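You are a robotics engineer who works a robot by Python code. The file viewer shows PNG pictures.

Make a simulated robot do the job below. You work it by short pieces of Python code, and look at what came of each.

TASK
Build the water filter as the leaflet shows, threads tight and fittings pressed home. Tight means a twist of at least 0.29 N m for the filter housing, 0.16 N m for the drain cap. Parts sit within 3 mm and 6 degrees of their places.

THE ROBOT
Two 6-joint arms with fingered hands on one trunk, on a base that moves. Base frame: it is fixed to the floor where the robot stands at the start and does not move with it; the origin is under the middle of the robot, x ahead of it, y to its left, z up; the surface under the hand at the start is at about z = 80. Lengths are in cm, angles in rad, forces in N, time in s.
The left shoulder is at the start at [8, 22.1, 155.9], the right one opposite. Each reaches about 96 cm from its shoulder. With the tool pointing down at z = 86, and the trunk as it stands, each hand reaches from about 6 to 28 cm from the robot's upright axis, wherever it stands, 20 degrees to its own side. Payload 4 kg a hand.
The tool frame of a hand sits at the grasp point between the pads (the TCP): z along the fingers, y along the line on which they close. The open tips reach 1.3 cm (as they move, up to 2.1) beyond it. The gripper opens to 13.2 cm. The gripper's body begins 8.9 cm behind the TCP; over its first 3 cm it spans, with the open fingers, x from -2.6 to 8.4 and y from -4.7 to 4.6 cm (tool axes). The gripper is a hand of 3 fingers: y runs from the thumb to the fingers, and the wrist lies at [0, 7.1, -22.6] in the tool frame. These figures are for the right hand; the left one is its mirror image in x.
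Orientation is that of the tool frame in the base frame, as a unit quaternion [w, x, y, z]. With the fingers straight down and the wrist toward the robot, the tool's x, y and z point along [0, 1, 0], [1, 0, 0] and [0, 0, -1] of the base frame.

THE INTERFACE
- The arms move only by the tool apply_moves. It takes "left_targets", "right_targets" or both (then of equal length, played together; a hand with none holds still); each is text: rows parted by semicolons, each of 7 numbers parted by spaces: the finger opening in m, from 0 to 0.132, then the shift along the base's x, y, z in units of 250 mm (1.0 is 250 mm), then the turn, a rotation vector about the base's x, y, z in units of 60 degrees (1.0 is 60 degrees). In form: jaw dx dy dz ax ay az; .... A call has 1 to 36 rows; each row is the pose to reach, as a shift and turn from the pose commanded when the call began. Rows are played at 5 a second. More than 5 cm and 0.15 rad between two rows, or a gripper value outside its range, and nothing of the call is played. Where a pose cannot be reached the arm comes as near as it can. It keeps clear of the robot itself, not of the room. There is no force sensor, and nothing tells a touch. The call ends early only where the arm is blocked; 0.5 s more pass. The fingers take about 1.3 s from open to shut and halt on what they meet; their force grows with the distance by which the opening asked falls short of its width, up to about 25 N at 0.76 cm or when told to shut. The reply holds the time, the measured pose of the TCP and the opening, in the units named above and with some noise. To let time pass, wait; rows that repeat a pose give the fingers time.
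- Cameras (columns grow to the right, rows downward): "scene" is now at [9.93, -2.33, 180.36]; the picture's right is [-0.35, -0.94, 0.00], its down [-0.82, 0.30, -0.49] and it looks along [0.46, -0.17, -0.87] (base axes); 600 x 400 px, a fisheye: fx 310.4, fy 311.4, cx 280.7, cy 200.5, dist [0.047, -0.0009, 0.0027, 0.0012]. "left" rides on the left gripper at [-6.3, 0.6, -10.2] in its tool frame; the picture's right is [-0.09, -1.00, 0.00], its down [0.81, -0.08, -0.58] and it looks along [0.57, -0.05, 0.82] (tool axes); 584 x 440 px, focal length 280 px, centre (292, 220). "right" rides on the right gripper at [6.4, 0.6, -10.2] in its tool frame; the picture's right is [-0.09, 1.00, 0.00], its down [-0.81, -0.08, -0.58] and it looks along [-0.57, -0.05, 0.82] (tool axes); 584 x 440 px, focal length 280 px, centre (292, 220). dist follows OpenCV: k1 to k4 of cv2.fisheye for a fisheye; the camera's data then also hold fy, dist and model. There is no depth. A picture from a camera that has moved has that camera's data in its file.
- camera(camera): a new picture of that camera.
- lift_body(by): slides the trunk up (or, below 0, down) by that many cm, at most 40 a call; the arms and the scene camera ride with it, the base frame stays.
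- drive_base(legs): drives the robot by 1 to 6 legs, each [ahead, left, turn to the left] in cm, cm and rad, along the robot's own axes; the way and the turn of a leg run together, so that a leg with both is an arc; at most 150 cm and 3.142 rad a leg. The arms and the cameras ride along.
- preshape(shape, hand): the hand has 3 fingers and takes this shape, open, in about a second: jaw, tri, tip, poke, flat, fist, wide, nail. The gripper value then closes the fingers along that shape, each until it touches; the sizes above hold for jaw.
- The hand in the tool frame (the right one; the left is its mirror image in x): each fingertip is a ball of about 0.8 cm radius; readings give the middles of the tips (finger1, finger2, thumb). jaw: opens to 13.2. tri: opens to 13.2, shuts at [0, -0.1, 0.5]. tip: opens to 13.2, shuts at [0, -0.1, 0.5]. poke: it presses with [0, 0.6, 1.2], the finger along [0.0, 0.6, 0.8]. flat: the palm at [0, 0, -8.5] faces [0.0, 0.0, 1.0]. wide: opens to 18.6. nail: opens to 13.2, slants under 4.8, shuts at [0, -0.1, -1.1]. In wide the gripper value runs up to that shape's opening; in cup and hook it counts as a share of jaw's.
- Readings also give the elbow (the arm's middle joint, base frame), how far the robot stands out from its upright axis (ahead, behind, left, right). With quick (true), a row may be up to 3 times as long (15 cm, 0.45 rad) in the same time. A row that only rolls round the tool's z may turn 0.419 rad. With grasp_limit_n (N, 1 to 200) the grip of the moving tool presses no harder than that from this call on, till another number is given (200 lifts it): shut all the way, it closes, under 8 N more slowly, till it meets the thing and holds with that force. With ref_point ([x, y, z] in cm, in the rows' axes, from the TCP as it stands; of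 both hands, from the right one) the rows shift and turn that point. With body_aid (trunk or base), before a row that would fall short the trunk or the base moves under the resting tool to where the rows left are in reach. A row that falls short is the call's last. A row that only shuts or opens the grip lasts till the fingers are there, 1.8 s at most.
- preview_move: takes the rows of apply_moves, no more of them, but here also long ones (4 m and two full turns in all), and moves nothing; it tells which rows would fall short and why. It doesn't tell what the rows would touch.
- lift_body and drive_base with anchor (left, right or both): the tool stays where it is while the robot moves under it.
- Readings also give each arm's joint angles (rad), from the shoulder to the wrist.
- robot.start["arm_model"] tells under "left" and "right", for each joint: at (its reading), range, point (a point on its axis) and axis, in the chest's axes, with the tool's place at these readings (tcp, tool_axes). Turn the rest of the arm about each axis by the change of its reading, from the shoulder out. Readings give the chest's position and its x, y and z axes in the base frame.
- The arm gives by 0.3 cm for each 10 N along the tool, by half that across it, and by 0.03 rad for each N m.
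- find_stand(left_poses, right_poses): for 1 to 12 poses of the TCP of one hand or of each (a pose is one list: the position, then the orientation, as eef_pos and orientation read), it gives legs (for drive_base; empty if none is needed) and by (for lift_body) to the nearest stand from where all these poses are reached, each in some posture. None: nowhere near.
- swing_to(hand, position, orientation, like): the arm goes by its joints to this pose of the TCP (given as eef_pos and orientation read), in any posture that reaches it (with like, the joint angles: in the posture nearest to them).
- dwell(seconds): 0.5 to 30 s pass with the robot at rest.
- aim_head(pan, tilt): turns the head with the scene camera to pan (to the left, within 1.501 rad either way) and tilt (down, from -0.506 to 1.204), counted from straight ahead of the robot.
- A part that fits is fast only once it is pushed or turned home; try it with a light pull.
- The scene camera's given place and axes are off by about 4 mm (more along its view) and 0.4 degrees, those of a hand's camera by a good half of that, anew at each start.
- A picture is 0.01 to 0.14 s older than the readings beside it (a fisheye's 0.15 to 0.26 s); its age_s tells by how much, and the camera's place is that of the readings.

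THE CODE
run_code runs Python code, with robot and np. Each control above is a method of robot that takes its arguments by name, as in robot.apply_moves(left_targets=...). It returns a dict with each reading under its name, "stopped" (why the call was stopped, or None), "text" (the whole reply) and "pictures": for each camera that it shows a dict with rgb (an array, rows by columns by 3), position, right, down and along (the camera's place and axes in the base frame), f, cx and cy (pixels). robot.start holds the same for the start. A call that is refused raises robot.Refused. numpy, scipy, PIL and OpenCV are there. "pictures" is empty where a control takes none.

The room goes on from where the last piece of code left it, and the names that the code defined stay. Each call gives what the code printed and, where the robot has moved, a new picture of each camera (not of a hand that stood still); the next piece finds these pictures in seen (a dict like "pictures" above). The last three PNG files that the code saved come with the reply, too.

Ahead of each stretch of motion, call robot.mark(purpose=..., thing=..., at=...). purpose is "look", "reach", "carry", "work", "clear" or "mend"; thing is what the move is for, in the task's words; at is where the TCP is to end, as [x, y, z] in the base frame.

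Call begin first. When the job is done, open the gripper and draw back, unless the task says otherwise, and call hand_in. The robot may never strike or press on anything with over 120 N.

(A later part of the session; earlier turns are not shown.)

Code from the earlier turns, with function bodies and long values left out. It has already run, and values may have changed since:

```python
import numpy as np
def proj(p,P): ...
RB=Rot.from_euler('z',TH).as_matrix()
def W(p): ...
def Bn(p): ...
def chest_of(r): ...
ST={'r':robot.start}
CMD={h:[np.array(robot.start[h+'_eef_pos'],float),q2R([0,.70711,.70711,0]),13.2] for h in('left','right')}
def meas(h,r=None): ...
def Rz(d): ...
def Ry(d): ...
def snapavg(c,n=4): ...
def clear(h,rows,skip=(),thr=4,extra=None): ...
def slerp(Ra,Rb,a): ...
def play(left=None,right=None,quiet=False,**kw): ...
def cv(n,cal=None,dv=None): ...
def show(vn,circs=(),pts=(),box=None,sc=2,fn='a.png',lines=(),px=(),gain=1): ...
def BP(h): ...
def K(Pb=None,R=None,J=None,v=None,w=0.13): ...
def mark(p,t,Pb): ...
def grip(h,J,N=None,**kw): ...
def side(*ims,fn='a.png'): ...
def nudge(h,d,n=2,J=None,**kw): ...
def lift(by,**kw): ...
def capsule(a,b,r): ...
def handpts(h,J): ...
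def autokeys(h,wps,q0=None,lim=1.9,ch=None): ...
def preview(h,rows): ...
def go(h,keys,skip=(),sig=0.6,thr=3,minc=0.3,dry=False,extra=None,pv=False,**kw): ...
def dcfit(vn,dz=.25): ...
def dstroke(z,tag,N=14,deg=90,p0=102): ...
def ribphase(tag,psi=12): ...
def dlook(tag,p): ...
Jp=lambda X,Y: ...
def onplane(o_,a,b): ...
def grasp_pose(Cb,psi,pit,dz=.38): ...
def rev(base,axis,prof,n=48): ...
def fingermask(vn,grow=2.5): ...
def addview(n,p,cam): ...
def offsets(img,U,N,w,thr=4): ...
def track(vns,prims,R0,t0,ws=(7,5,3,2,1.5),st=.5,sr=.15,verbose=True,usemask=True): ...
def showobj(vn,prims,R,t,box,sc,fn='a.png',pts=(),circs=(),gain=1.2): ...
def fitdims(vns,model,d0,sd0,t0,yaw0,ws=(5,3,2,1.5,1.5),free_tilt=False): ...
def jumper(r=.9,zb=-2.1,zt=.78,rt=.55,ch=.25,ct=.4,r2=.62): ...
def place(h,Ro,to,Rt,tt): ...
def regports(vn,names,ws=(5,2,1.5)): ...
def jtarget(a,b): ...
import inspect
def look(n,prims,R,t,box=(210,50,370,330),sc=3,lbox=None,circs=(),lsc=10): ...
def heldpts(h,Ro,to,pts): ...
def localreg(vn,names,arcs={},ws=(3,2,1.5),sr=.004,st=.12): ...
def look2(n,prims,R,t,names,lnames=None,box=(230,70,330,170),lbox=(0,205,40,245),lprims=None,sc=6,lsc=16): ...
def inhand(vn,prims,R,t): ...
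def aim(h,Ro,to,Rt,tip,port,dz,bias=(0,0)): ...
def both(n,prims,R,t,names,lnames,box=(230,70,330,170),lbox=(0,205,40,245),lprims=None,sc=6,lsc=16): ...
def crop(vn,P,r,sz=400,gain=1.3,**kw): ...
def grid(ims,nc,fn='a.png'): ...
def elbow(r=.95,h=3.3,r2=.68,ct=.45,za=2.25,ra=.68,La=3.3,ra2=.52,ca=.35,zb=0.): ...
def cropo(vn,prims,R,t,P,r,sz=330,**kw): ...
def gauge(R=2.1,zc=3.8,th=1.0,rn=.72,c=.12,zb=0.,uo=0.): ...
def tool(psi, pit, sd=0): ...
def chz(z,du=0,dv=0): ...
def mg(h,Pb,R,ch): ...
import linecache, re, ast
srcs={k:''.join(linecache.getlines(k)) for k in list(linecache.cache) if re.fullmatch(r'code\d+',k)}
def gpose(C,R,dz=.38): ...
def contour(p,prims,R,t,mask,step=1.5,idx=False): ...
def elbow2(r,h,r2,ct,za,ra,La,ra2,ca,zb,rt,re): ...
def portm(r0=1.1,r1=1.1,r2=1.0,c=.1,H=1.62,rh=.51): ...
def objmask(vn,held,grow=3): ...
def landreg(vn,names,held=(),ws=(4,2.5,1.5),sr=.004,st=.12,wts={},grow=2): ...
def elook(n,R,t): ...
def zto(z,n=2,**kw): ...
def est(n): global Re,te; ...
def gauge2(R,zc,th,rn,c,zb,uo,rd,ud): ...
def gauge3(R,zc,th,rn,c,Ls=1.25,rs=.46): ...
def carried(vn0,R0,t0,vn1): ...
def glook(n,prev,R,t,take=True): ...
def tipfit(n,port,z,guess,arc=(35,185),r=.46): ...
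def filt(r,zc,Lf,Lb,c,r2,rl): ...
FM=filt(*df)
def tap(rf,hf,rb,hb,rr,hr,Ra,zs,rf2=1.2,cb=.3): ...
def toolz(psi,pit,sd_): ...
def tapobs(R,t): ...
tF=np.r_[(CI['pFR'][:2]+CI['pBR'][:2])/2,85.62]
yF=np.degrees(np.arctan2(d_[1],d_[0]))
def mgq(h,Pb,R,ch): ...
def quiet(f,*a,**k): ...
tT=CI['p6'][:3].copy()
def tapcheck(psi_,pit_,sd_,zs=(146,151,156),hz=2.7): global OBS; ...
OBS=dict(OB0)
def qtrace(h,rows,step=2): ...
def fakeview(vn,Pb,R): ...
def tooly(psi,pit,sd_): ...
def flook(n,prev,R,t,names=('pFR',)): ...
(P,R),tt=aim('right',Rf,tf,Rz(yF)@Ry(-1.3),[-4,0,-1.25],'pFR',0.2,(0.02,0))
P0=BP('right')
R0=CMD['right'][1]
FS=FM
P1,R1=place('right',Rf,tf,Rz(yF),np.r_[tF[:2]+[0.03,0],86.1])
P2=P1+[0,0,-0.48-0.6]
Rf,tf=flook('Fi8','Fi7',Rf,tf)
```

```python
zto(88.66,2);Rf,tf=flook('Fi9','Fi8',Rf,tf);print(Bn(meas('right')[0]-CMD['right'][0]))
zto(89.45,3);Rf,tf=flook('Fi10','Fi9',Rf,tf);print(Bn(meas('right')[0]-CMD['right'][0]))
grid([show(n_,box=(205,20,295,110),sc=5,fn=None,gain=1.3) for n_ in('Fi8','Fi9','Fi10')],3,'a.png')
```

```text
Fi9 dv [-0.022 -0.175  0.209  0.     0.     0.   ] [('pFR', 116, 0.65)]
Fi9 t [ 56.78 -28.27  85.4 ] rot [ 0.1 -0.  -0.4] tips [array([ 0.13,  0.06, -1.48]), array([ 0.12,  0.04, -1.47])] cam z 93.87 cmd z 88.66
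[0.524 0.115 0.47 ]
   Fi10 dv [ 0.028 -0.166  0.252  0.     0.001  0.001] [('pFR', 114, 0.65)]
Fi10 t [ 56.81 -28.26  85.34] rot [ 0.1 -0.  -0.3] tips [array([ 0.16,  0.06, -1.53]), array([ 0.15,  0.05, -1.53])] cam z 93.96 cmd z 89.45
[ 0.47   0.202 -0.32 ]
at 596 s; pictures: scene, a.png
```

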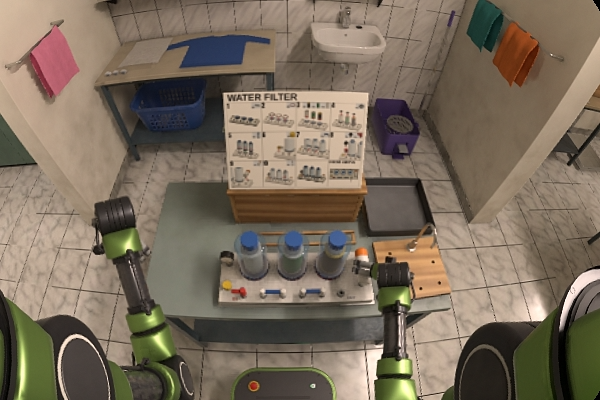

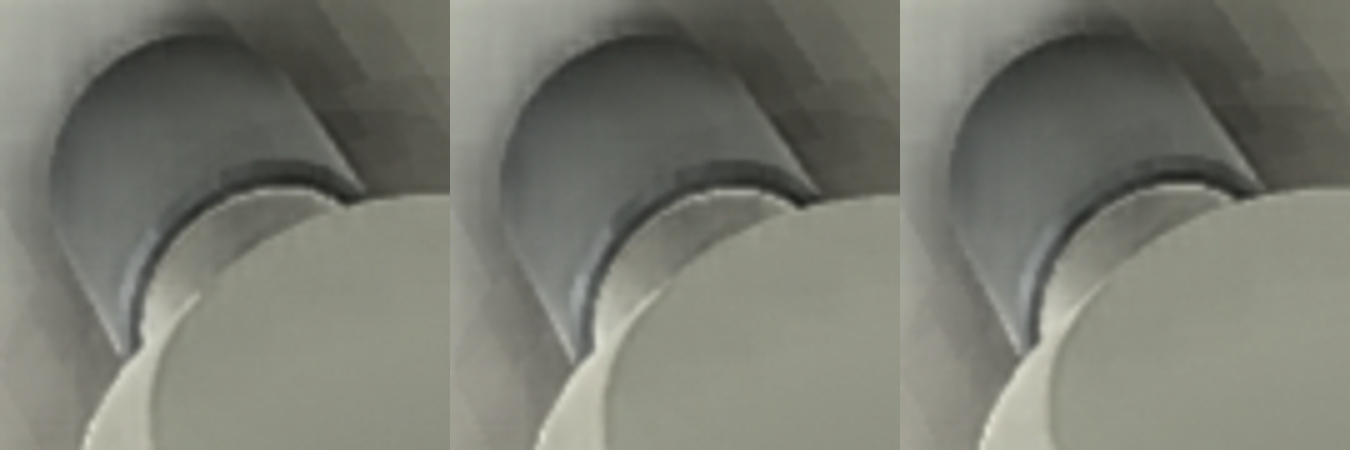

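```python
P0=BP('right');R0=CMD['right'][1]
mark('clear','inline filter',P0+[-2,-2.5,4])
play(right=[(W(P0+[0,0,-0.25]),R0,3.4),(W(P0+[0,0,-0.2]),R0,5.4)])
addview('Fi11',snapavg('right'),'right');Rf,tf=track('Fi11',FM,Rz(yF),tF,sr=.03,st=.2)
OBS['filt']=capsule(tF+[-4.0,0,3.09],tF+[4.0,0,3.09],2.15);OB0=dict(OBS)
tB=np.array([65.62,-49.05,82.0]);res=[]
for psi_ in range(40,125,10):
  for sd_ in(40,46,52,58):
    for pit_ in(0,8):
        hz=2.8;Ra=tooly(psi_+3,pit_,sd_);Rb_=tooly(psi_,pit_,sd_);Pa=gpose(tB+[0,0,hz],Ra);Pb_=gpose(tT+[0,0,hz],Rb_)
        OBS=dict(OB0);ca=quiet(clear,'right',[(W(Pa),Ra,3.4)],skip=('tap1','tap0'),thr=2.5)
        OBS.update(tapobs(np.eye(3),tT));cb=quiet(clear,'right',[(W(Pb_),Rb_,3.2)],skip=('tap1','p6','tap0'),thr=2.5);OBS=dict(OB0)
        cm=min([(v[0],k) for c in(ca,cb) for k,v in c.items()])
        if cm[0]>=0.6:
            print(psi_,pit_,sd_,cm,{k:v[0] for k,v in cb.items()})
            for z_ in(151.6,158):print('     ',z_,mgq('right',Pa,Ra,chz(z_)),'|',mgq('right',Pb_+[0,0,2],Rb_,chz(z_)))
```

```text
right at [ 56.06 -28.51  89.1 ] err [ 0.27  0.12 -0.15] rot [0.  0.1 0.1] grip 5.47 q [0.143, -0.269, 0.0, 1.81, -0.326, -1.082, -1.347]
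['Fi11'] t [ 56.6  -28.43  85.48] rot [ 0.1 -0.  -0.4] n 353 med 0.13 mean 0.02
40 0 40 (0.7, 'jB2') {'H3': 1.0, 'jB': 0.9, 'jB2': 0.7, 'tap2': 1.4, 'tap6': 1.8}
      151.6 J6 0.63 [ 0.3  1.  -1.  -1.4 -0.4] | J6 -0.15 [-0.1  1.6 -0.7 -2.2 -0. ]
      158 J4 0.42 [ 0.5  0.5 -1.1 -1.2 -0.1] | J6 0.00 [-0.   1.3 -0.7 -2.   0.1]
40 8 40 (0.9, 'jB2') {'H3': 1.3, 'jB': 1.3, 'jB2': 0.9, 'tap2': 1.2, 'tap5': 2.3, 'tap6': 1.1}
      151.6 J6 0.71 [ 0.2  1.1 -0.9 -1.3 -0.4] | J6 -0.06 [-0.1  1.7 -0.7 -2.1  0. ]
      158 J4 0.66 [ 0.3  0.7 -1.  -1.1 -0.2] | J6 0.10 [-0.1  1.4 -0.6 -1.9  0.2]
40 8 46 (0.7, 'jB2') {'H3': 1.4, 'jB': 1.1, 'jB2': 0.7, 'tap2': 1.2, 'tap6': 2.3}
      151.6 J6 0.75 [ 0.2  1.1 -1.  -1.3 -0.3] | J6 -0.06 [-0.1  1.6 -0.7 -2.1  0.1]
      158 J4 0.60 [ 0.3  0.6 -1.1 -1.1 -0. ] | J6 0.09 [-0.1  1.4 -0.7 -1.9  0.3]
40 8 52 (0.6, 'jB2') {'H3': 1.6, 'jB': 0.9, 'jB2': 0.6, 'tap2': 1.1}
      151.6 J6 0.77 [ 0.2  1.  -1.  -1.2 -0.1] | J6 -0.07 [-0.1  1.5 -0.8 -2.1  0.2]
      158 J4 0.48 [ 0.4  0.5 -1.2 -1.1  0.2] | J6 0.08 [-0.1  1.3 -0.7 -1.9  0.4]
80 8 52 (0.6, 'jB2') {'p5': 2.2, 'jB': 0.9, 'jB2': 0.6, 'tap2': 1.1, 'tap6': 1.1}
      151.6 J2 1.17 [ 0.   1.2 -0.8 -0.4 -0.9] | J6 0.55 [-0.4  1.8 -1.  -1.5 -0.2]
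      158 J4 0.82 [ 0.1  0.9 -1.4 -0.3 -0.3] | J6 0.64 [-0.4  1.6 -1.  -1.4 -0. ]
90 0 52 (0.9, 'tap6') {'p5': 2.2, 'jB': 1.3, 'jB2': 1.2, 'tap2': 1.3, 'tap6': 0.9}
      151.6 J4 1.16 [ 0.   1.2 -0.9 -0.3 -1. ] | J6 0.65 [-0.5  1.8 -1.1 -1.4 -0.3]
      158 J4 0.77 [ 0.2  0.8 -2.  -0.2  0.1] | J6 0.73 [-0.4  1.6 -1.2 -1.3 -0.1]
90 8 52 (0.8, 'tap6') {'p5': 2.3, 'jB': 1.6, 'jB2': 1.3, 'tap2': 1.1, 'tap5': 2.1, 'tap6': 0.8, 'filt': 2.5}
      151.6 J4 1.17 [ 0.   1.2 -0.4 -0.3 -1.5] | J2 0.64 [-0.5  1.8 -1.  -1.2 -0.3]
      158 J4 0.78 [ 0.2  0.8 -1.5 -0.1 -0.4] | J2 0.71 [-0.4  1.6 -1.1 -1.1 -0.1]
90 0 58 (0.9, 'board') {'p5': 2.1, 'jB': 1.3, 'jB2': 1.2, 'tap2': 1.3, 'tap6': 2.1}
      151.6 J4 1.10 [ 0.   1.1 -1.5 -0.2 -0.4] | J6 0.66 [-0.5  1.7 -1.2 -1.4 -0.1]
      158 J5 0.26 [ 0.2  0.7 -2.6 -0.3  0.7] | J6 0.72 [-0.4  1.5 -1.2 -1.3  0. ]
90 8 58 (1.1, 'tap2') {'p5': 2.2, 'jB': 1.5, 'jB2': 1.3, 'tap2': 1.1, 'tap6': 2.1}
      151.6 J4 1.11 [ 0.   1.1 -0.5 -0.1 -1.3] | J2 0.63 [-0.5  1.8 -1.1 -1.2 -0.1]
      158 J5 0.18 [ 0.2  0.7 -2.7 -0.2  0.9] | J2 0.71 [-0.4  1.5 -1.2 -1.1  0.1]
100 0 52 (1.0, 'board') {'p5': 2.4, 'jB': 2.0, 'jB2': 1.7, 'tap2': 1.3, 'tap5': 2.4, 'tap6': 1.0, 'filt': 1.9}
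      151.6 J7 0.78 [ 0.1  1.2  0.2 -0.1 -2.2] | J2 0.61 [-0.5  1.8 -1.2 -1.1 -0.4]
      158 J5 -0.10 [ 0.2  0.7  3.  -0.1  1.3] | J2 0.69 [-0.5  1.6 -1.2 -1.  -0.2]
100 8 52 (0.8, 'tap6') {'p5': 2.5, 'jB': 2.0, 'jB2': 2.0, 'tap2': 1.1, 'tap5': 2.1, 'tap6': 0.8, 'filt': 1.8}
      151.6 J7 0.65 [ 0.1  1.1  0.4 -0.3 -2.4] | J2 0.59 [-0.6  1.9 -1.  -0.9 -0.5]
      158 J7 0.40 [ 0.2  0.7  1.7 -0.1  2.6] | J2 0.66 [-0.5  1.6 -1.1 -0.8 -0.3]
100 0 58 (0.9, 'board') {'p5': 2.3, 'jB': 2.1, 'jB2': 1.7, 'tap2': 1.3, 'tap6': 2.3, 'filt': 2.0}
      151.6 J7 0.31 [ 0.1  1.1  1.6 -0.1  2.7] | J2 0.60 [-0.6  1.8 -1.3 -1.1 -0.2]
      158 J5 -0.01 [ 0.2  0.6  2.9 -0.3  1.4] | J2 0.69 [-0.5  1.5 -1.4 -1.  -0. ]
100 8 58 (1.1, 'tap2') {'p5': 2.4, 'jB': 1.9, 'jB2': 1.9, 'tap2': 1.1, 'tap6': 2.1, 'filt': 1.8}
      151.6 J7 0.19 [ 0.1  1.1  0.9 -0.2 -2.8] | J2 0.58 [-0.6  1.8 -1.2 -0.9 -0.2]
      158 J5 0.42 [ 0.3  0.6  2.4 -0.2  1.9] | J2 0.66 [-0.5  1.6 -1.3 -0.8 -0. ]
110 0 52 (1.0, 'board') {'jB': 2.0, 'jB2': 1.7, 'tap2': 1.3, 'tap5': 2.5, 'tap6': 1.2, 'filt': 1.3}
      151.6 J7 -0.07 [ 0.1  1.1  1.1 -0.3  3.1] | J2 0.57 [-0.6  1.9 -1.2 -0.7 -0.6]
      158 J4 0.59 [ 0.3  0.6  2.1 -0.3  2. ] | J2 0.65 [-0.5  1.6 -1.3 -0.7 -0.3]
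110 8 52 (1.1, 'filt') {'jB': 2.2, 'jB2': 2.0, 'tap2': 1.1, 'tap5': 2.4, 'tap6': 1.3, 'filt': 1.1}
      151.6 J7 0.06 [ 0.2  1.1  0.9 -0.4 -2.9] | J2 0.57 [-0.6  1.9 -0.9 -0.6 -0.8]
      158 J7 0.55 [ 0.3  0.6  1.7 -0.3  2.5] | J2 0.64 [-0.5  1.6 -1.1 -0.5 -0.5]
110 0 58 (0.9, 'board') {'jB': 2.0, 'jB2': 1.8, 'tap2': 1.3, 'tap6': 2.4, 'filt': 1.3}
      151.6 J7 0.38 [ 0.1  1.   1.6 -0.3  2.6] | J2 0.56 [-0.6  1.8 -1.4 -0.7 -0.3]
      158 J4 0.34 [ 0.4  0.4  2.4 -0.5  1.7] | J2 0.65 [-0.5  1.5 -1.6 -0.7 -0. ]
110 8 58 (1.1, 'tap2') {'jB': 2.2, 'jB2': 2.0, 'tap2': 1.1, 'tap6': 2.4, 'filt': 1.2}
      151.6 J7 -0.02 [ 0.2  1.   1.2 -0.4  3. ] | J2 0.55 [-0.6  1.8 -1.1 -0.5 -0.5]
      158 J4 0.29 [ 0.4  0.3  2.2 -0.4  2. ] | J2 0.64 [-0.5  1.6 -1.4 -0.5 -0.1]
120 0 46 (0.6, 'tap6') {'jB': 2.0, 'jB2': 1.7, 'tap2': 1.3, 'tap5': 1.5, 'tap6': 0.6, 'filt': 0.8}
      151.6 J7 -0.03 [ 0.2  1.1  0.9 -0.4  3. ] | J2 0.58 [-0.6  1.9 -0.8 -0.5 -1.1]
      158 J4 0.57 [ 0.3  0.6  1.6 -0.4  2.3] | J2 0.65 [-0.5  1.7 -1.1 -0.4 -0.8]
120 0 52 (0.8, 'filt') {'jB': 2.1, 'jB2': 1.8, 'tap2': 1.3, 'tap6': 1.8, 'filt': 0.8}
      151.6 J7 0.23 [ 0.2  1.   1.3 -0.5  2.8] | J2 0.56 [-0.6  1.9 -1.  -0.4 -0.9]
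      158 J4 0.31 [ 0.4  0.3  2.  -0.5  1.9] | J2 0.64 [-0.5  1.6 -1.4 -0.3 -0.4]
120 8 52 (0.6, 'filt') {'jB': 2.3, 'jB2': 2.0, 'tap2': 1.1, 'tap6': 2.1, 'filt': 0.6}
      151.6 J7 -0.02 [ 0.2  0.9  1.1 -0.5  3. ] | J2 0.57 [-0.6  1.9 -0.4 -0.4 -1.4]
      158 -- | J2 0.65 [-0.5  1.6 -0.7 -0.2 -1.1]
120 0 58 (0.8, 'filt') {'jB': 2.1, 'jB2': 1.9, 'tap2': 1.3, 'filt': 0.8}
      151.6 J7 0.47 [ 0.2  0.9  1.5 -0.5  2.5] | J2 0.55 [-0.6  1.8 -1.3 -0.3 -0.5]
      158 -- | J2 0.64 [-0.5  1.5 -2.  -0.3  0.1]
120 8 58 (0.6, 'filt') {'jB': 2.4, 'jB2': 2.1, 'tap2': 1.1, 'filt': 0.6}
      151.6 J7 0.19 [ 0.3  0.8  1.3 -0.6  2.8] | J2 0.56 [-0.6  1.8 -0.5 -0.2 -1.3]
      158 -- | J2 0.65 [-0.5  1.6 -1.4 -0.1 -0.3]
at 597 s; pictures: scene, right
```

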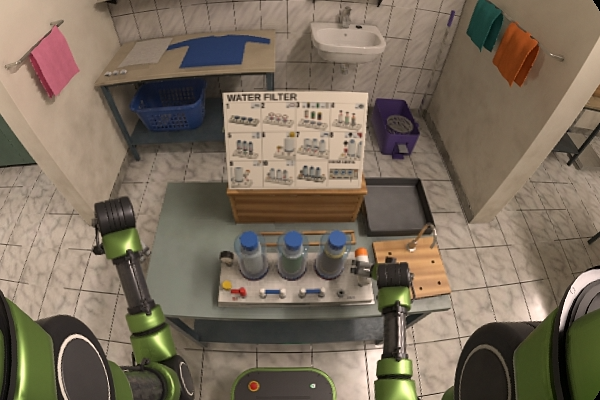

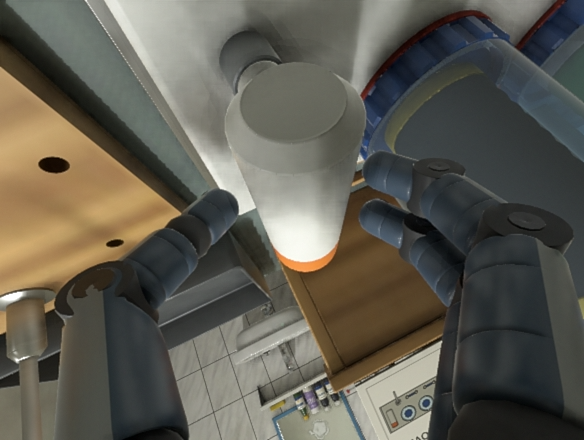

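```python
_handpts=globals().get('_handpts',handpts)
def handpts(h,J):
    p=_handpts(h,J);mid=[p[4*f+i]*(1-a)+p[4*f+i+1]*a for f in range(3) for i in range(3) for a in(.33,.67)]
    return np.r_[p,mid]
OBS=dict(OB0)
for psi_,pit_,sd_,hz in((42,8,40,2.7),(38,8,38,2.7),(36,10,36,2.7),(42,10,36,2.7)):
    Ra=tooly(psi_+3,pit_,sd_);Rb_=tooly(psi_,pit_,sd_);Pa=gpose(tB+[0,0,hz],Ra);Pb_=gpose(tT+[0,0,hz],Rb_)
    print(psi_,pit_,sd_,hz,mgq('right',Pa,Ra,chz(158)),'|',mgq('right',Pb_+[0,0,2],Rb_,chz(158)))
    OBS=dict(OB0);clear('right',[(W(Pa),Ra,3.4)],skip=('tap1',),thr=2.5)
    OBS.update(tapobs(np.eye(3),tT));clear('right',[(W(Pb_),Rb_,J_) for J_ in(1.8,2.9)],skip=('tap1','p6'),thr=2.5);OBS=dict(OB0)
clear('right',[(CMD['right'][0]+W([.27,.12,-.15])+[0,0,z_],CMD['right'][1],5.4) for z_ in(0,.5,1,1.5,2,4,6.4)])
```

```text
42 8 40 2.7 J4 0.68 [ 0.3  0.7 -1.  -1.1 -0.2] | J6 0.12 [-0.1  1.5 -0.6 -1.9  0.1]
  clearance {'board': (1.4, 0, 0), 'tap0': (1.0, 0, 8), 'tap2': (1.3, 0, 4), 'tap5': (2.4, 0, 14), 'tap6': (1.1, 0, 14)}
  clearance {'H3': (1.5, 1, 5), 'jB': (1.1, 1, 1), 'jB2': (0.8, 1, 1), 'tap0': (0.9, 0, 0), 'tap2': (0.6, 0, 4), 'tap5': (2.2, 0, 14), 'tap6': (1.0, 1, 14)}
38 8 38 2.7 J4 0.63 [ 0.4  0.7 -0.9 -1.2 -0.2] | J6 0.08 [-0.1  1.4 -0.6 -1.9  0.2]
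  clearance {'board': (1.4, 0, 0), 'tap0': (1.0, 0, 8), 'tap2': (1.4, 0, 4), 'tap5': (2.3, 0, 14), 'tap6': (1.1, 0, 14)}
  clearance {'H3': (1.2, 1, 5), 'jB': (1.3, 0, 1), 'jB2': (1.0, 0, 1), 'tap0': (0.9, 0, 0), 'tap2': (0.7, 0, 4), 'tap5': (2.2, 1, 14), 'tap6': (1.0, 0, 14)}
36 10 36 2.7 J4 0.65 [ 0.4  0.7 -0.9 -1.2 -0.2] | J6 0.10 [-0.1  1.5 -0.5 -1.9  0.2]
  clearance {'board': (1.3, 0, 8), 'tap0': (0.9, 0, 8), 'tap2': (1.3, 0, 4), 'tap5': (2.1, 0, 14), 'tap6': (0.9, 0, 14)}
  clearance {'H3': (1.2, 1, 5), 'jB': (1.6, 0, 1), 'jB2': (1.2, 0, 1), 'tap0': (1.0, 0, 0), 'tap2': (0.6, 0, 4), 'tap5': (1.9, 0, 14), 'tap6': (0.8, 1, 14)}
42 10 36 2.7 J4 0.73 [ 0.3  0.8 -0.9 -1.1 -0.4] | J6 0.15 [-0.1  1.5 -0.6 -1.9  0.1]
  clearance {'board': (1.3, 0, 8), 'tap0': (0.9, 0, 8), 'tap2': (1.3, 0, 4), 'tap5': (1.6, 0, 14), 'tap6': (0.2, 0, 14)}
  clearance {'H3': (1.4, 1, 5), 'jB': (1.3, 0, 1), 'jB2': (1.0, 1, 1), 'tap0': (1.0, 0, 0), 'tap2': (0.6, 0, 4), 'tap5': (1.5, 1, 14), 'tap6': (0.1, 0, 14)}
  clearance {'plate': (2.5, 0, 8), 'H3': (1.4, 6, 5), 'H3k': (3.6, 6, 5), 'pBR': (3.8, 0, 8), 'pFR': (3.3, 0, 8), 'filt': (0.3, 3, 8)}
at 597 s; pictures: none, as the robot has not moved
```

```python
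nudge('right',[-0.4,-0.5,0.8],1,quiet=True)
lift(6.4)
Rg=tooly(43,8,40);Pg=gpose(tB+[0,0,2.7],Rg,.4);zt=(RB.T@Rg)[:,2];print(Pg,zt)
P0=BP('right')
keys=[K((57,-36.5,95.0),tooly(74,17,33),4.4),K((60.3,-43,91.8),tooly(52,11,38),3.8),K(Pg-zt*4.6,Rg,3.6,v=2)]
rows=go('right',keys,pv=True,dry=True);qtrace('right',rows)
clear('right',[(W(Pg-zt*s),Rg,3.6) for s in(4,3,2,1,0)],skip=('tap1',))
```

```text
stopped None {} base [7.39, -5.76, -0.363] chest [  9.176  -3.128 158.03 ]
  left at [ 54.12  36.02 112.75] err [-0.21  0.01  0.11] rot [ 0.1 -0.  -0. ] grip 3.88 q [0.339, -0.007, 0.0, 2.129, -0.389, -1.527, -2.616]
  right at [ 55.77 -29.13  96.39] err [ 0.3   0.03 -0.07] rot [0.  0.1 0.1] grip 5.47 q [0.162, -0.279, 0.0, 1.841, -0.314, -1.096, -1.375]
[ 65.413 -48.891  85.003] [ 0.516 -0.397 -0.759]
right 11 rows; margins [1.66 0.88 0.73 1.98 0.74 1.66] err 0.0000 jump 0.15 bad [] end q [ 0.19  0.16  0.    1.06 -0.88 -1.27 -0.34]
  clearance {'H3': (2.9, 0, 5), 'tap6': (2.4, 10, 36), 'tap2': (1.5, 10, 4), 'tap1': (2.9, 10, 4)}
0 [ 55.6 -30.   96.3] [ 0.17 -0.27  0.    1.83 -0.34 -1.1  -1.35]
2 [ 56.8 -35.1  95.2] [ 0.21 -0.23  0.    1.76 -0.49 -1.12 -1.14]
4 [ 58.5 -39.4  93.6] [ 0.19 -0.15  0.    1.61 -0.66 -1.18 -0.86]
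6 [ 60.4 -43.   91.7] [ 0.18 -0.03  0.    1.42 -0.79 -1.25 -0.59]
8 [ 62.1 -45.7  89.6] [ 0.18  0.09  0.    1.2  -0.85 -1.27 -0.43]
10 [ 63.  -47.1  88.5] [ 0.19  0.16  0.    1.06 -0.88 -1.27 -0.34]
  clearance {'tap2': (1.0, 2, 4), 'tap5': (2.3, 2, 14), 'tap6': (1.3, 4, 14), 'board': (1.4, 4, 0), 'tap0': (1.0, 4, 8), 'tray': (3.2, 4, 4), 'bench': (3.4, 4, 0)}
at 599 s; pictures: scene, right, left
```

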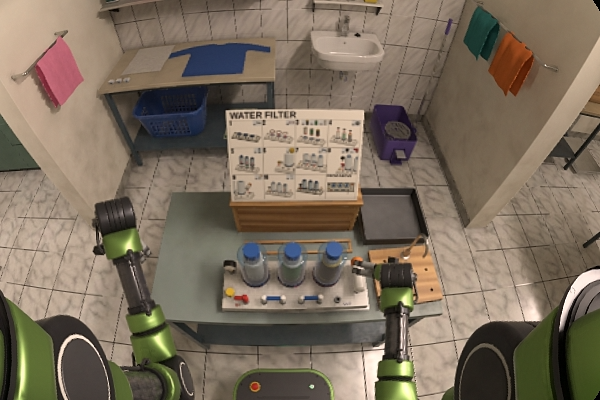

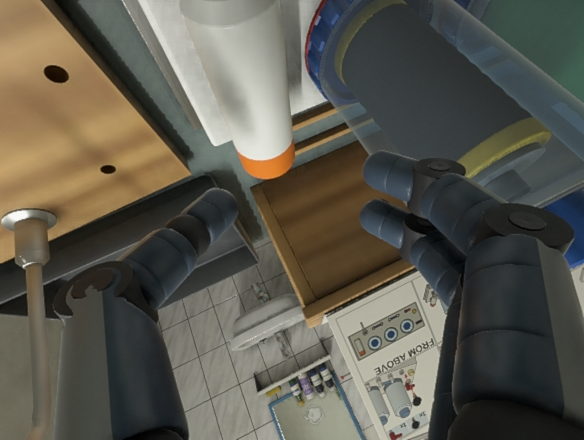

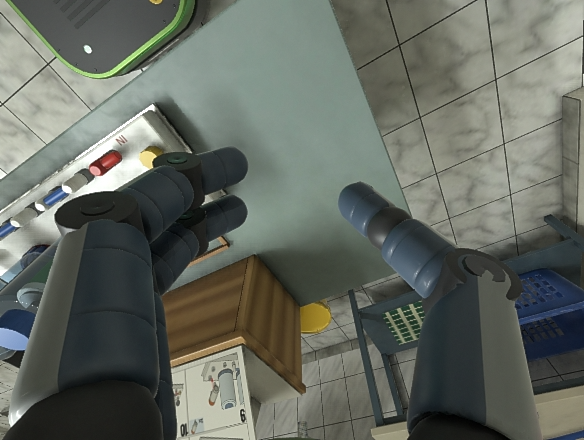

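```python
addview('Ta0',snapavg('right'),'right')
mark('reach','tap',Pg)
play(right=rows)
addview('Ta1',snapavg('right'),'right')
def tap2(rf,hf,rb,hb,rr,hr,Ra,zs,rf2,cb,h0):
    pr=tap(rf,hf,rb,hb,rr,hr,Ra,zs,rf2,cb);pr[0]=rev((0,0,0),(0,0,1),[(0,rf),(h0,rf),(hf,rf2)]);return pr
tt_,Rt_,dt2=fitdims(['B1','B3','B4','E1','Ga1','Fi1','Fi6','Ta0','Ta1'],tap2,[1.77,.6,1.04,4.4,.47,15.0,3.54,13.55,1.2,.35,.25],[.1,.2,.1,.2,.1,.4,.2,.4,.2,.1,.15],[65.62,-49.05,82.0],3.0,ws=(5,4,3,2,1.5,1.5),free_tilt=True)
TM=tap2(*dt2)
R1_,t1_=track('Ta1',TM,Rt_,tt_,sr=.003,ws=(3,2,1.5))
side(showobj('Ta1',TM,R1_,t1_,(180,40,400,440),2.5,fn=None),cropo('Ta1',TM,R1_,t1_,t1_+[0,0,2],3.5,700))
```

```text
right at [ 63.4  -46.92  88.43] err [ 0.36  0.14 -0.06] rot [ 0.3 -0.3  0.7] grip 3.62 q [0.195, 0.148, 0.0, 1.087, -0.88, -1.257, -0.36]
t [ 65.74 -49.1   82.16] yaw [2.6 0.  0.1] dims [ 1.791  0.586  1.049  4.277  0.467 14.795  3.561 13.364  1.19   0.39   0.003] shifts [ 0.05 -0.01 -0.01 -0.12 -0.05 -0.    0.07 -0.04  0.08 -0.05  0.1  -0.03  0.13 -0.03 -0.21  0.08  0.05  0.01] n 2024 med 0.19
['Ta1'] t [ 65.82 -49.12  82.13] rot [0.  0.1 2.6] n 458 med 0.20 mean -0.01
at 602 s; pictures: scene, right, a.png
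```

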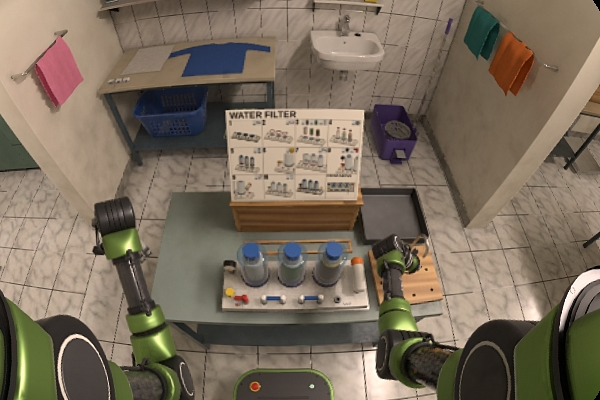

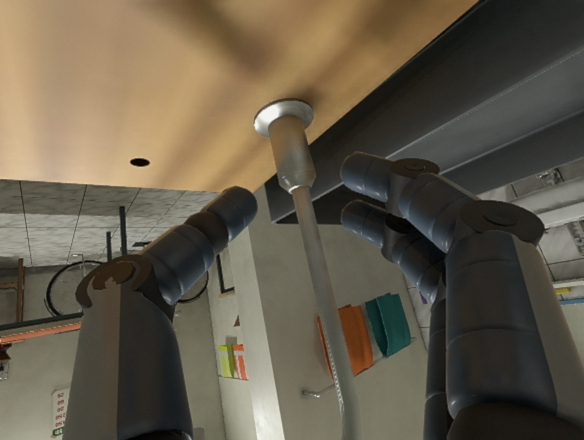

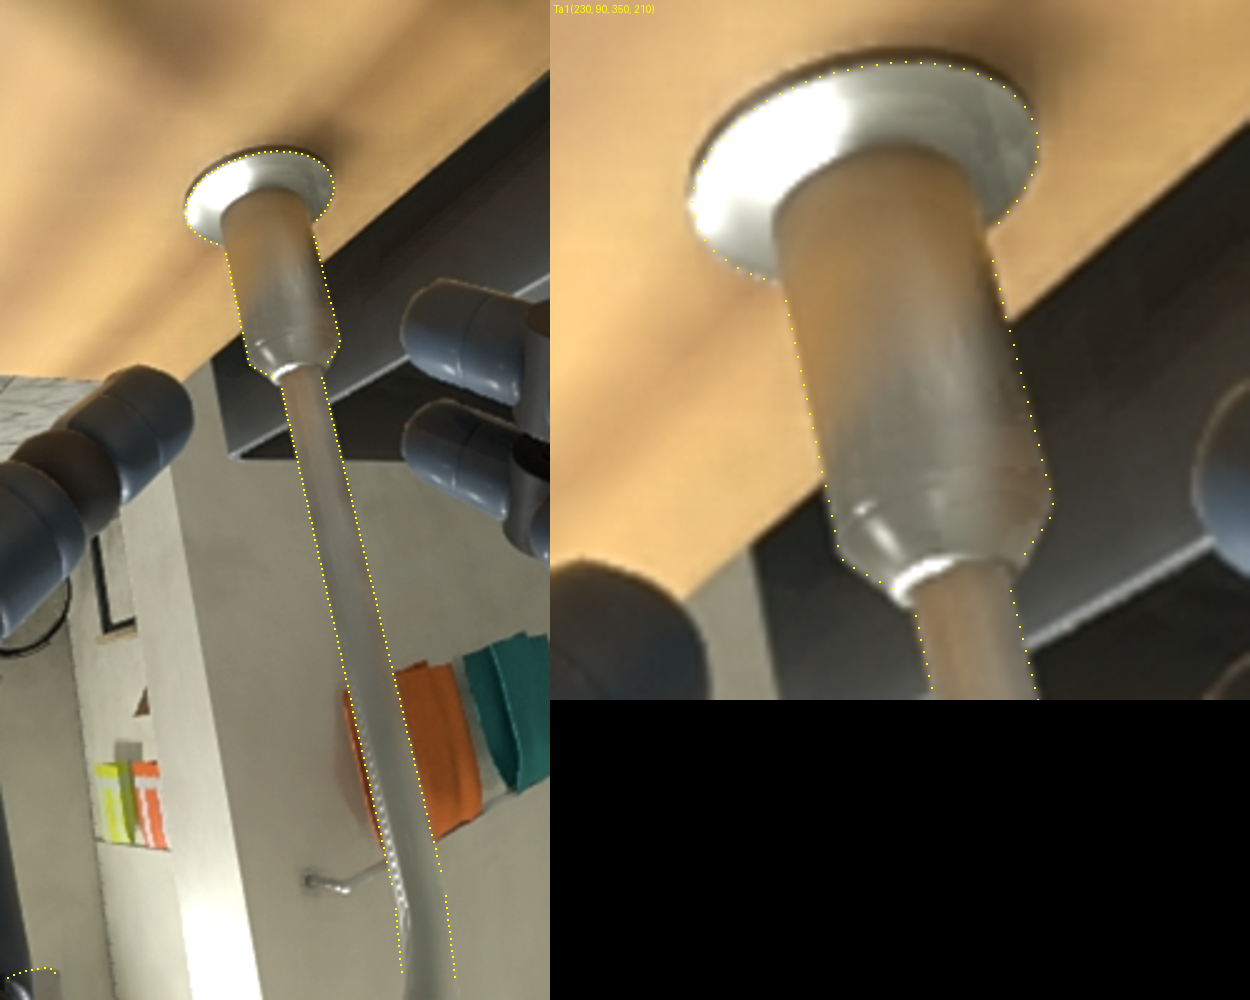

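```python
tB=np.array([65.8,-49.12,82.0]);OBS.update(tapobs(Rz(2.8),tB+[0,0,.15]))
Pg=gpose(tB+[0,0,2.7],Rg,.4)-[0.33,0.12,-0.08]
go('right',[K(Pg,Rg,3.5,v=1.2)],skip=('tap1',),pv=True)
addview('Ta2',snapavg('right'),'right');addview('Ts2',snapavg('scene',8),'scene')
Rp,tp=track('Ta2',TM[:3],R1_,t1_,sr=.003,ws=(5,3,2,1.5))
Pm,Rm=meas('right');print('body point in tool',np.round(Rm.T@(W(tp+[0,0,2.55])-Pm),2),Bn(Pm)-Bn(W(tp+[0,0,2.55])-Rm[:,2]*.4))
side(showobj('Ta2',TM,Rp,tp,(180,60,420,440),2.5,fn=None),crop('Ts2',tp+[-3,0,12],12,700,px=[contour(cv('Ts2'),TM,Rp,tp,None,2.5)[2]],gain=1.2))
```

```text
right 6 rows; margins [1.64 1.32 0.67 1.91 0.75 2.66] err 0.0000 jump 0.09 bad [] end q [ 0.23  0.33  0.    0.7  -0.95 -1.12 -0.2 ]
  clearance {'tap2': (0.8, 3, 4), 'tap5': (2.3, 3, 14), 'tap6': (1.2, 5, 14), 'tap0': (1.1, 5, 0), 'board': (1.5, 5, 0)}
  right at [ 65.55 -49.06  84.99] err [ 0.29  0.02 -0.09] rot [ 0.3 -0.3  0.7] grip 3.62 q [0.232, 0.314, 0.0, 0.735, -0.946, -1.115, -0.222]
['Ta2'] t [ 65.71 -49.08  82.18] rot [0.1 0.1 2.6] n 461 med 0.20 mean 0.04
body point in tool [0.08 0.06 0.29] [ 0.052 -0.129 -0.045]
at 603 s; pictures: scene, right, a.png
```

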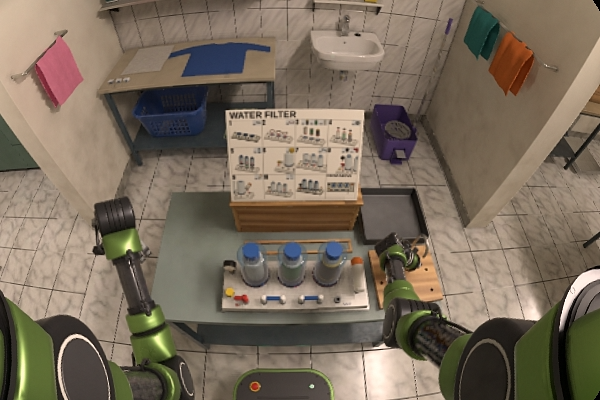

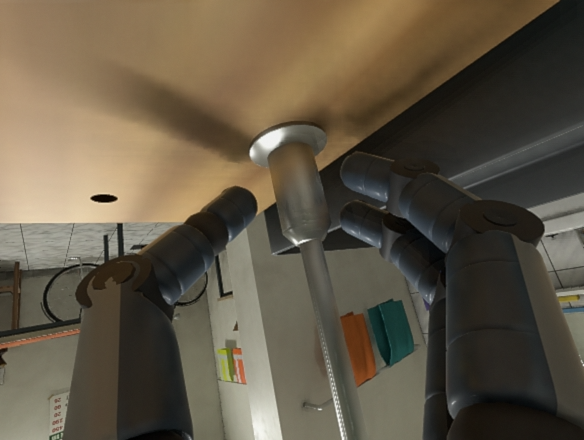

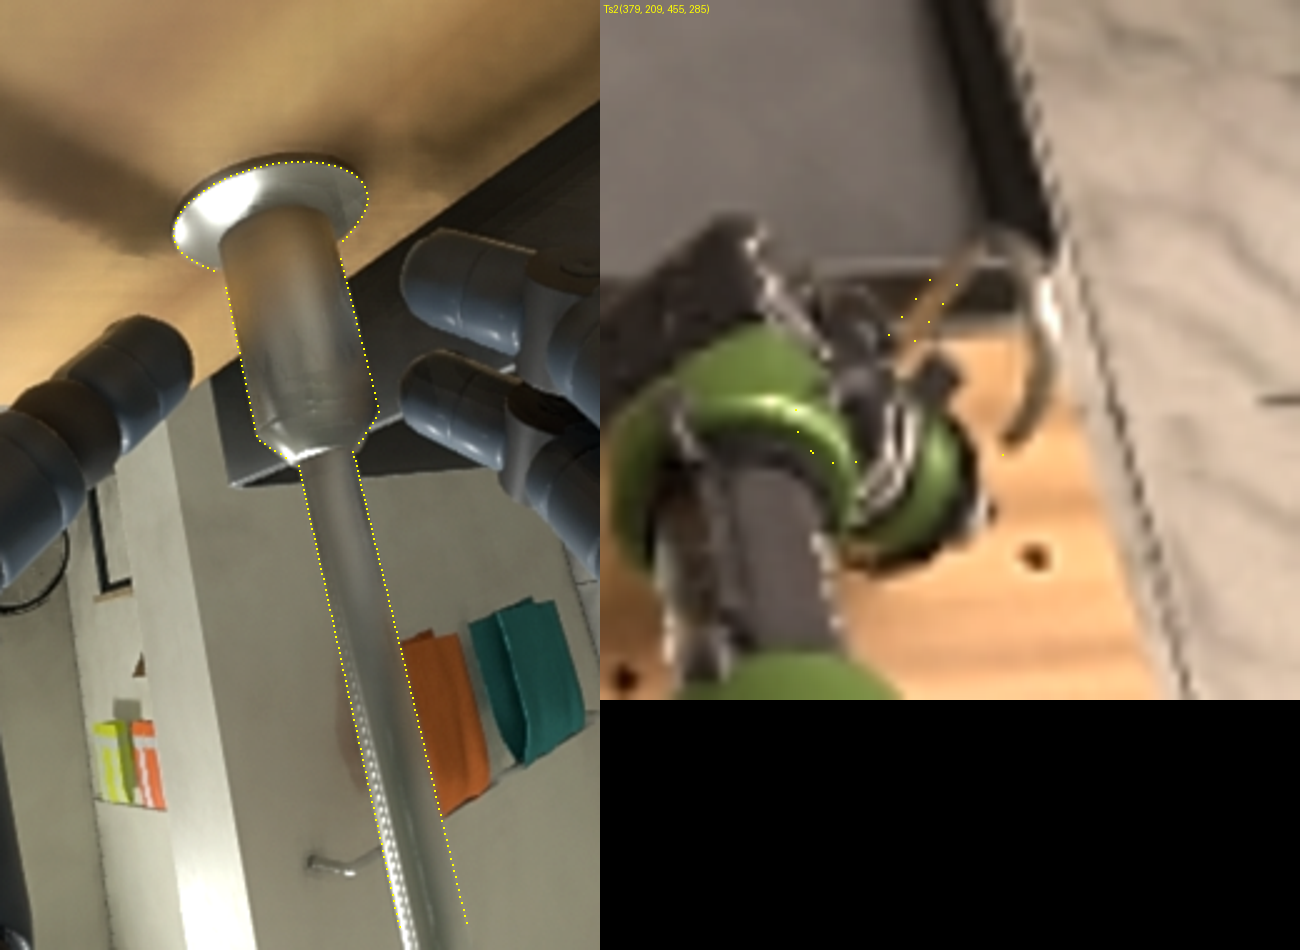

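```python
grip('right',0.0,N=14)
addview('Ta3',snapavg('right'),'right');addview('Ts3',snapavg('scene',8),'scene')
R3,t3=track('Ta3',TM[:3],Rp,tp,sr=.03,ws=(5,3,2,1.5))
def spine(R,t):
    A=np.linspace(0,np.pi,9);Ra,hr,zs=dt2[6],dt2[5],dt2[7]
    return np.r_[[[0,0,z] for z in(8,10,12,14)],np.c_[-Ra+Ra*np.cos(A),0*A,hr+Ra*np.sin(A)],[[-2*Ra,0,zs]]]@R.T+t
w_=ST['r']['right_grip_width']
if 1.2<w_<2.5:
    for k_ in list(OBS):
        if k_.startswith('tap'):OBS.pop(k_)
    mark('carry','tap',gpose(tT+[0,0,2.7],tooly(40,8,40)))
    P0=BP('right');go('right',[K(P0+[0,0,1.5],v=0.8),K(P0+[0,0,2.8],v=1.3)])
    addview('Ta4',snapavg('right'),'right');addview('Ts4',snapavg('scene',8),'scene')
    R4,t4=carried('Ta3',R3,t3,'Ta4');R4,t4=track('Ta4',TM[:3],R4,t4,sr=.03,ws=(5,3,2,1.5))
    showobj('Ta4',TM[:3],R4,t4,(180,60,420,440),2.5,fn='a.png')
    grid([crop(n_,t_+[-3,0,15],7,440,px=[proj(cv(n_),spine(R_,t_))],gain=1.2) for n_,R_,t_ in(('Ts2',Rp,tp),('Ts3',R3,t3),('Ts4',R4,t4))],3,'b.png')
```

```text
right at [ 65.49 -49.05  84.99] err [ 0.23  0.03 -0.09] rot [ 0.3 -0.2  0.6] grip 1.59 q [0.232, 0.312, 0.0, 0.737, -0.944, -1.117, -0.223]
['Ta3'] t [ 65.72 -49.02  82.24] rot [-2.5 -1.5  2.6] n 404 med 0.17 mean 0.01
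right 5 rows; margins [1.64 1.41 0.69 1.91 0.8  2.68] err 0.0001 jump 0.06 bad [] end q [ 0.23  0.26  0.    0.91 -0.91 -1.2  -0.32]
  clearance {'board': (1.4, 0, 0)}
  right at [ 65.46 -49.04  87.66] err [ 0.2   0.04 -0.22] rot [0.  0.1 0.3] grip 1.54 q [0.229, 0.253, 0.0, 0.918, -0.904, -1.201, -0.325]
['Ta4'] t [ 65.78 -49.08  84.83] rot [-5.4 -4.1  1.9] n 396 med 0.13 mean 0.01
at 607 s; pictures: scene, right, a.png, b.png
```

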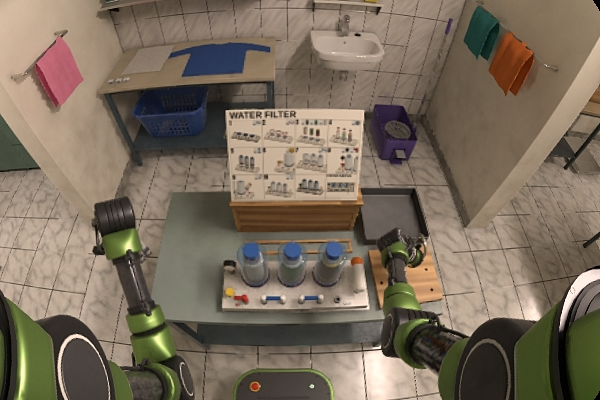

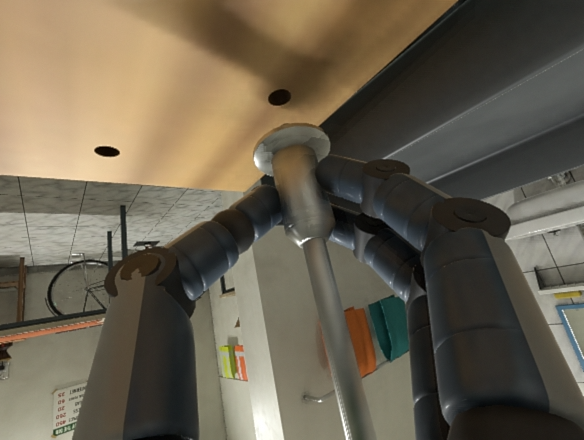

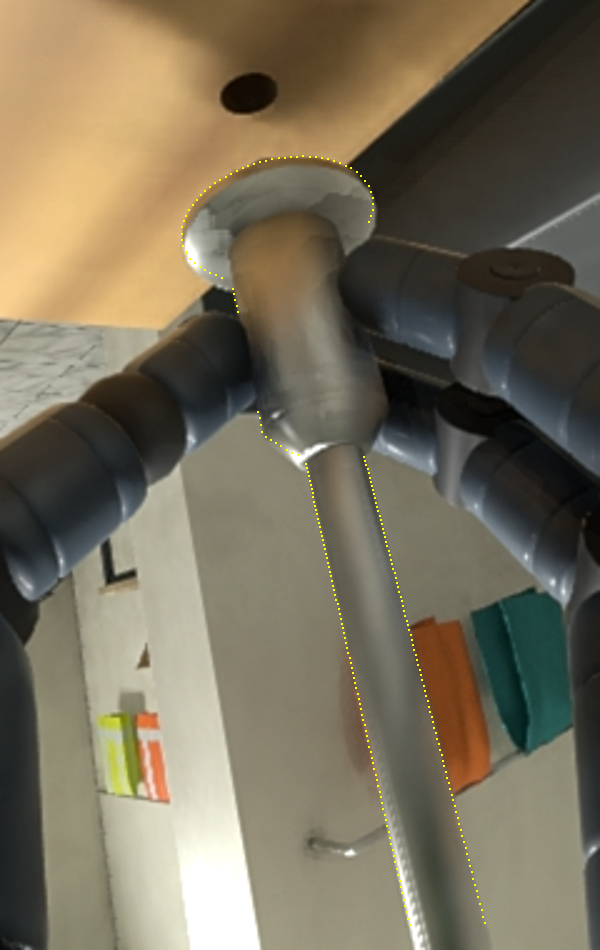

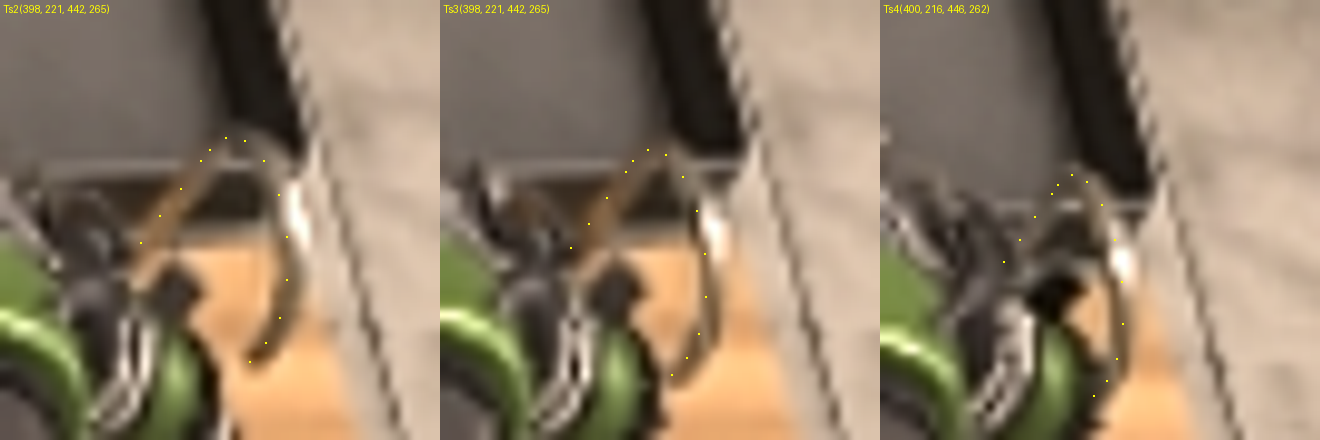

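```python
Rp,tp=R4,t4
tS=tT+[0,0,.17]
P,R=place('right',Rp,tp,Rz(yF),tS);print(P,np.round(RB.T@R,2))
print(mgq('right',P+[0,0,2.2],R,chest_of(ST['r'])),'|',mgq('right',P,R,chest_of(ST['r'])))
OB1=dict(OBS);OBS.update(tapobs(Rz(yF),tS));clear('right',[(W(P+[.2,.04,-.15]),R,J_) for J_ in(1.6,2.9)],skip=('tap1','p6'),thr=3);OBS=dict(OB1)
Pm,Rm=meas('right');print('spine in tool');print(np.round((W(spine(Rp,tp).T).T if False else np.array([W(x) for x in spine(Rp,tp)])-Pm)@Rm,1))
c_=proj(cv('Ts4'),tp+[-5,0,12]);show('Ts4',box=(int(c_[0])-45,int(c_[1])-30,int(c_[0])+25,int(c_[1])+30),sc=14,gain=1.3)
```

```text
[ 49.157 -21.537  88.854] [[-0.47  0.76  0.44]
 [ 0.69  0.63 -0.34]
 [-0.54  0.15 -0.83]]
J6 0.10 [-0.1  1.5 -0.6 -1.9  0. ] | J6 0.16 [-0.1  1.4 -0.6 -1.8  0.1]
  clearance {'H3': (1.2, 1, 5), 'jB': (1.7, 1, 1), 'jB2': (1.4, 0, 1), 'tap0': (0.9, 0, 0), 'tap2': (0.7, 0, 4), 'tap4': (2.8, 1, 17), 'tap5': (1.0, 0, 14), 'tap6': (-0.3, 1, 14)}
spine in tool
[[ -2.7   1.   -4.3]
 [ -3.8   1.3  -6. ]
 [ -4.9   1.6  -7.6]
 [ -5.9   1.9  -9.3]
 [ -6.4   2.   -9.9]
 [ -7.    2.  -11.2]
 [ -7.2   1.6 -12.5]
 [ -7.1   0.8 -13.6]
 [ -6.6  -0.2 -14.5]
 [ -5.8  -1.2 -14.9]
 [ -4.8  -2.2 -14.7]
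 [ -3.8  -3.  -14.1]
 [ -2.9  -3.4 -13.1]
 [ -2.2  -3.6 -11.9]]
at 607 s; pictures: a.png
```

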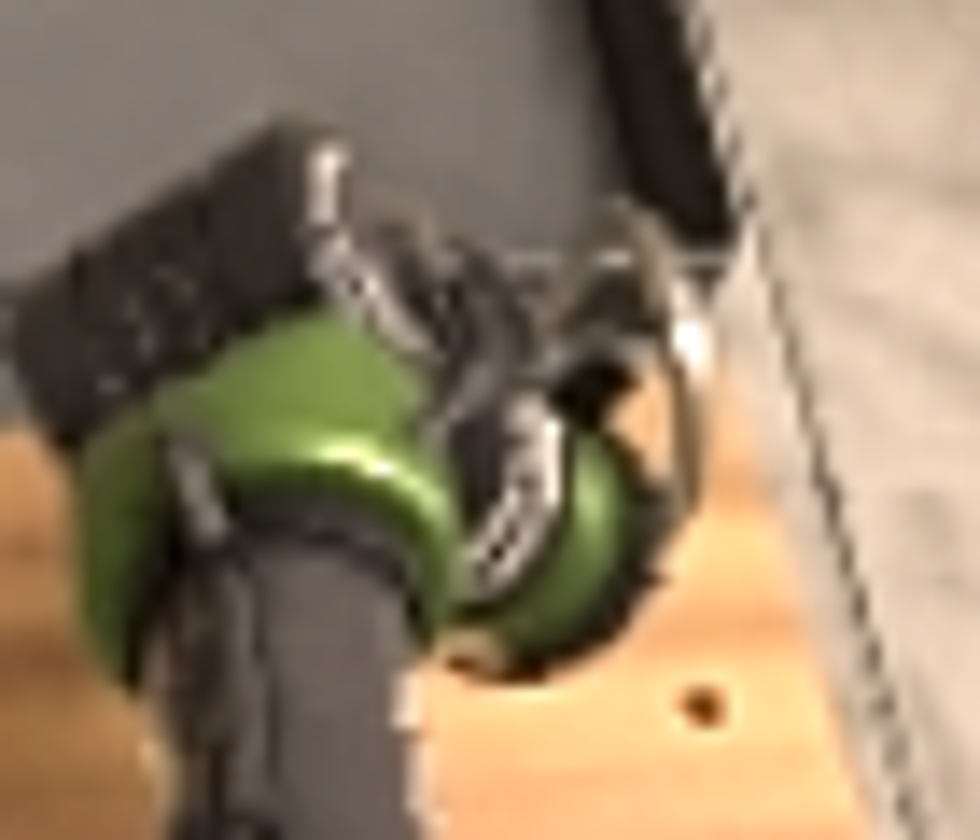

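```python
TH=heldpts('right',Rp,tp,[(0,0,-1.0,.5)]+[(1.2*np.cos(a),1.2*np.sin(a),0,.65) for a in np.arange(8)*np.pi/4]+[(0,0,z,r) for z,r in((2,1.1),(6,.5),(10,.5),(15,.5))]+[(-3.5,0,18.3,.6),(-7.1,0,14.5,.6)])
print('TH is a frame angle in older helpers:', 'TH' in srcs['code5'], [k for k in srcs if re.search(r'\bTH\b',srcs[k])][:6])
TapH=TH;TH=np.radians(-20.4)
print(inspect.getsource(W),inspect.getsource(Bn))
print([l for k in sorted(srcs,key=lambda s:int(s[4:])) for l in srcs[k].split('\n') if re.search(r'\bTH\b',l)][:6])
```

```text
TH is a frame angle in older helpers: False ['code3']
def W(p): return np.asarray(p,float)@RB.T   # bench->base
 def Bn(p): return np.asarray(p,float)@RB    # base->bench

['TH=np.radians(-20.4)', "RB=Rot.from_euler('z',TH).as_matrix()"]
at 607 s; pictures: none, as the robot has not moved
```

```python
tt=tS+[0,0,1.25+0.65];P,R=place('right',Rp,tp,Rz(yF),tt);P=P+[0,0,0];print(P)
def yawed(R,a):return RB@Rz(a)@RB.T@R
P0=BP('right')
keys=[K((61,-46.5,89.6),slerp(CMD['right'][1],yawed(R,8),.5),v=2.5),K((53,-40,91.0),yawed(R,12),v=3.5),K((47.2,-33,91.6),yawed(R,16),v=3.5),K((46.4,-26.5,91.6),yawed(R,10),v=3),K(P+[-.7,-.7,0.6],R,v=2),K(P,R,v=0.7)]
rows=go('right',keys,pv=True,dry=True,extra=TapH);qtrace('right',rows)
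```

```text
[ 49.157 -21.537  90.754]
right 16 rows; margins [1.34 0.8  0.83 1.97 0.11 2.39] err 0.0001 jump 0.14 bad [] end q [-0.53 -0.13  0.    1.51 -0.56 -1.9   0.03]
  clearance {'board': (1.8, 0, 37), 'filt': (1.9, 9, 38), 'p6': (0.7, 15, 37), 'plate': (2.4, 15, 37), 'H3': (2.2, 15, 28), 'jB2': (2.9, 15, 20)}
0 [ 64.7 -48.7  88.1] [ 0.23  0.23  0.    0.96 -0.89 -1.22 -0.35]
2 [ 61.  -46.4  89.5] [ 0.22  0.08  0.    1.23 -0.83 -1.29 -0.5 ]
4 [ 55.9 -42.4  90.5] [ 0.16 -0.1   0.    1.47 -0.79 -1.33 -0.6 ]
6 [ 51.  -37.6  91.2] [ 0.05 -0.26  0.    1.65 -0.77 -1.39 -0.59]
8 [ 47.4 -32.2  91.6] [-0.16 -0.36  0.    1.73 -0.75 -1.51 -0.45]
10 [ 46.7 -26.7  91.6] [-0.4  -0.31  0.    1.69 -0.68 -1.73 -0.21]
12 [ 48.1 -23.1  91.4] [-0.5  -0.19  0.    1.59 -0.59 -1.88 -0.03]
14 [ 49.  -21.7  90.9] [-0.52 -0.13  0.    1.52 -0.57 -1.9   0.03]
15 [ 49.2 -21.5  90.8] [-0.53 -0.13  0.    1.51 -0.56 -1.9   0.03]
at 607 s; pictures: scene
```

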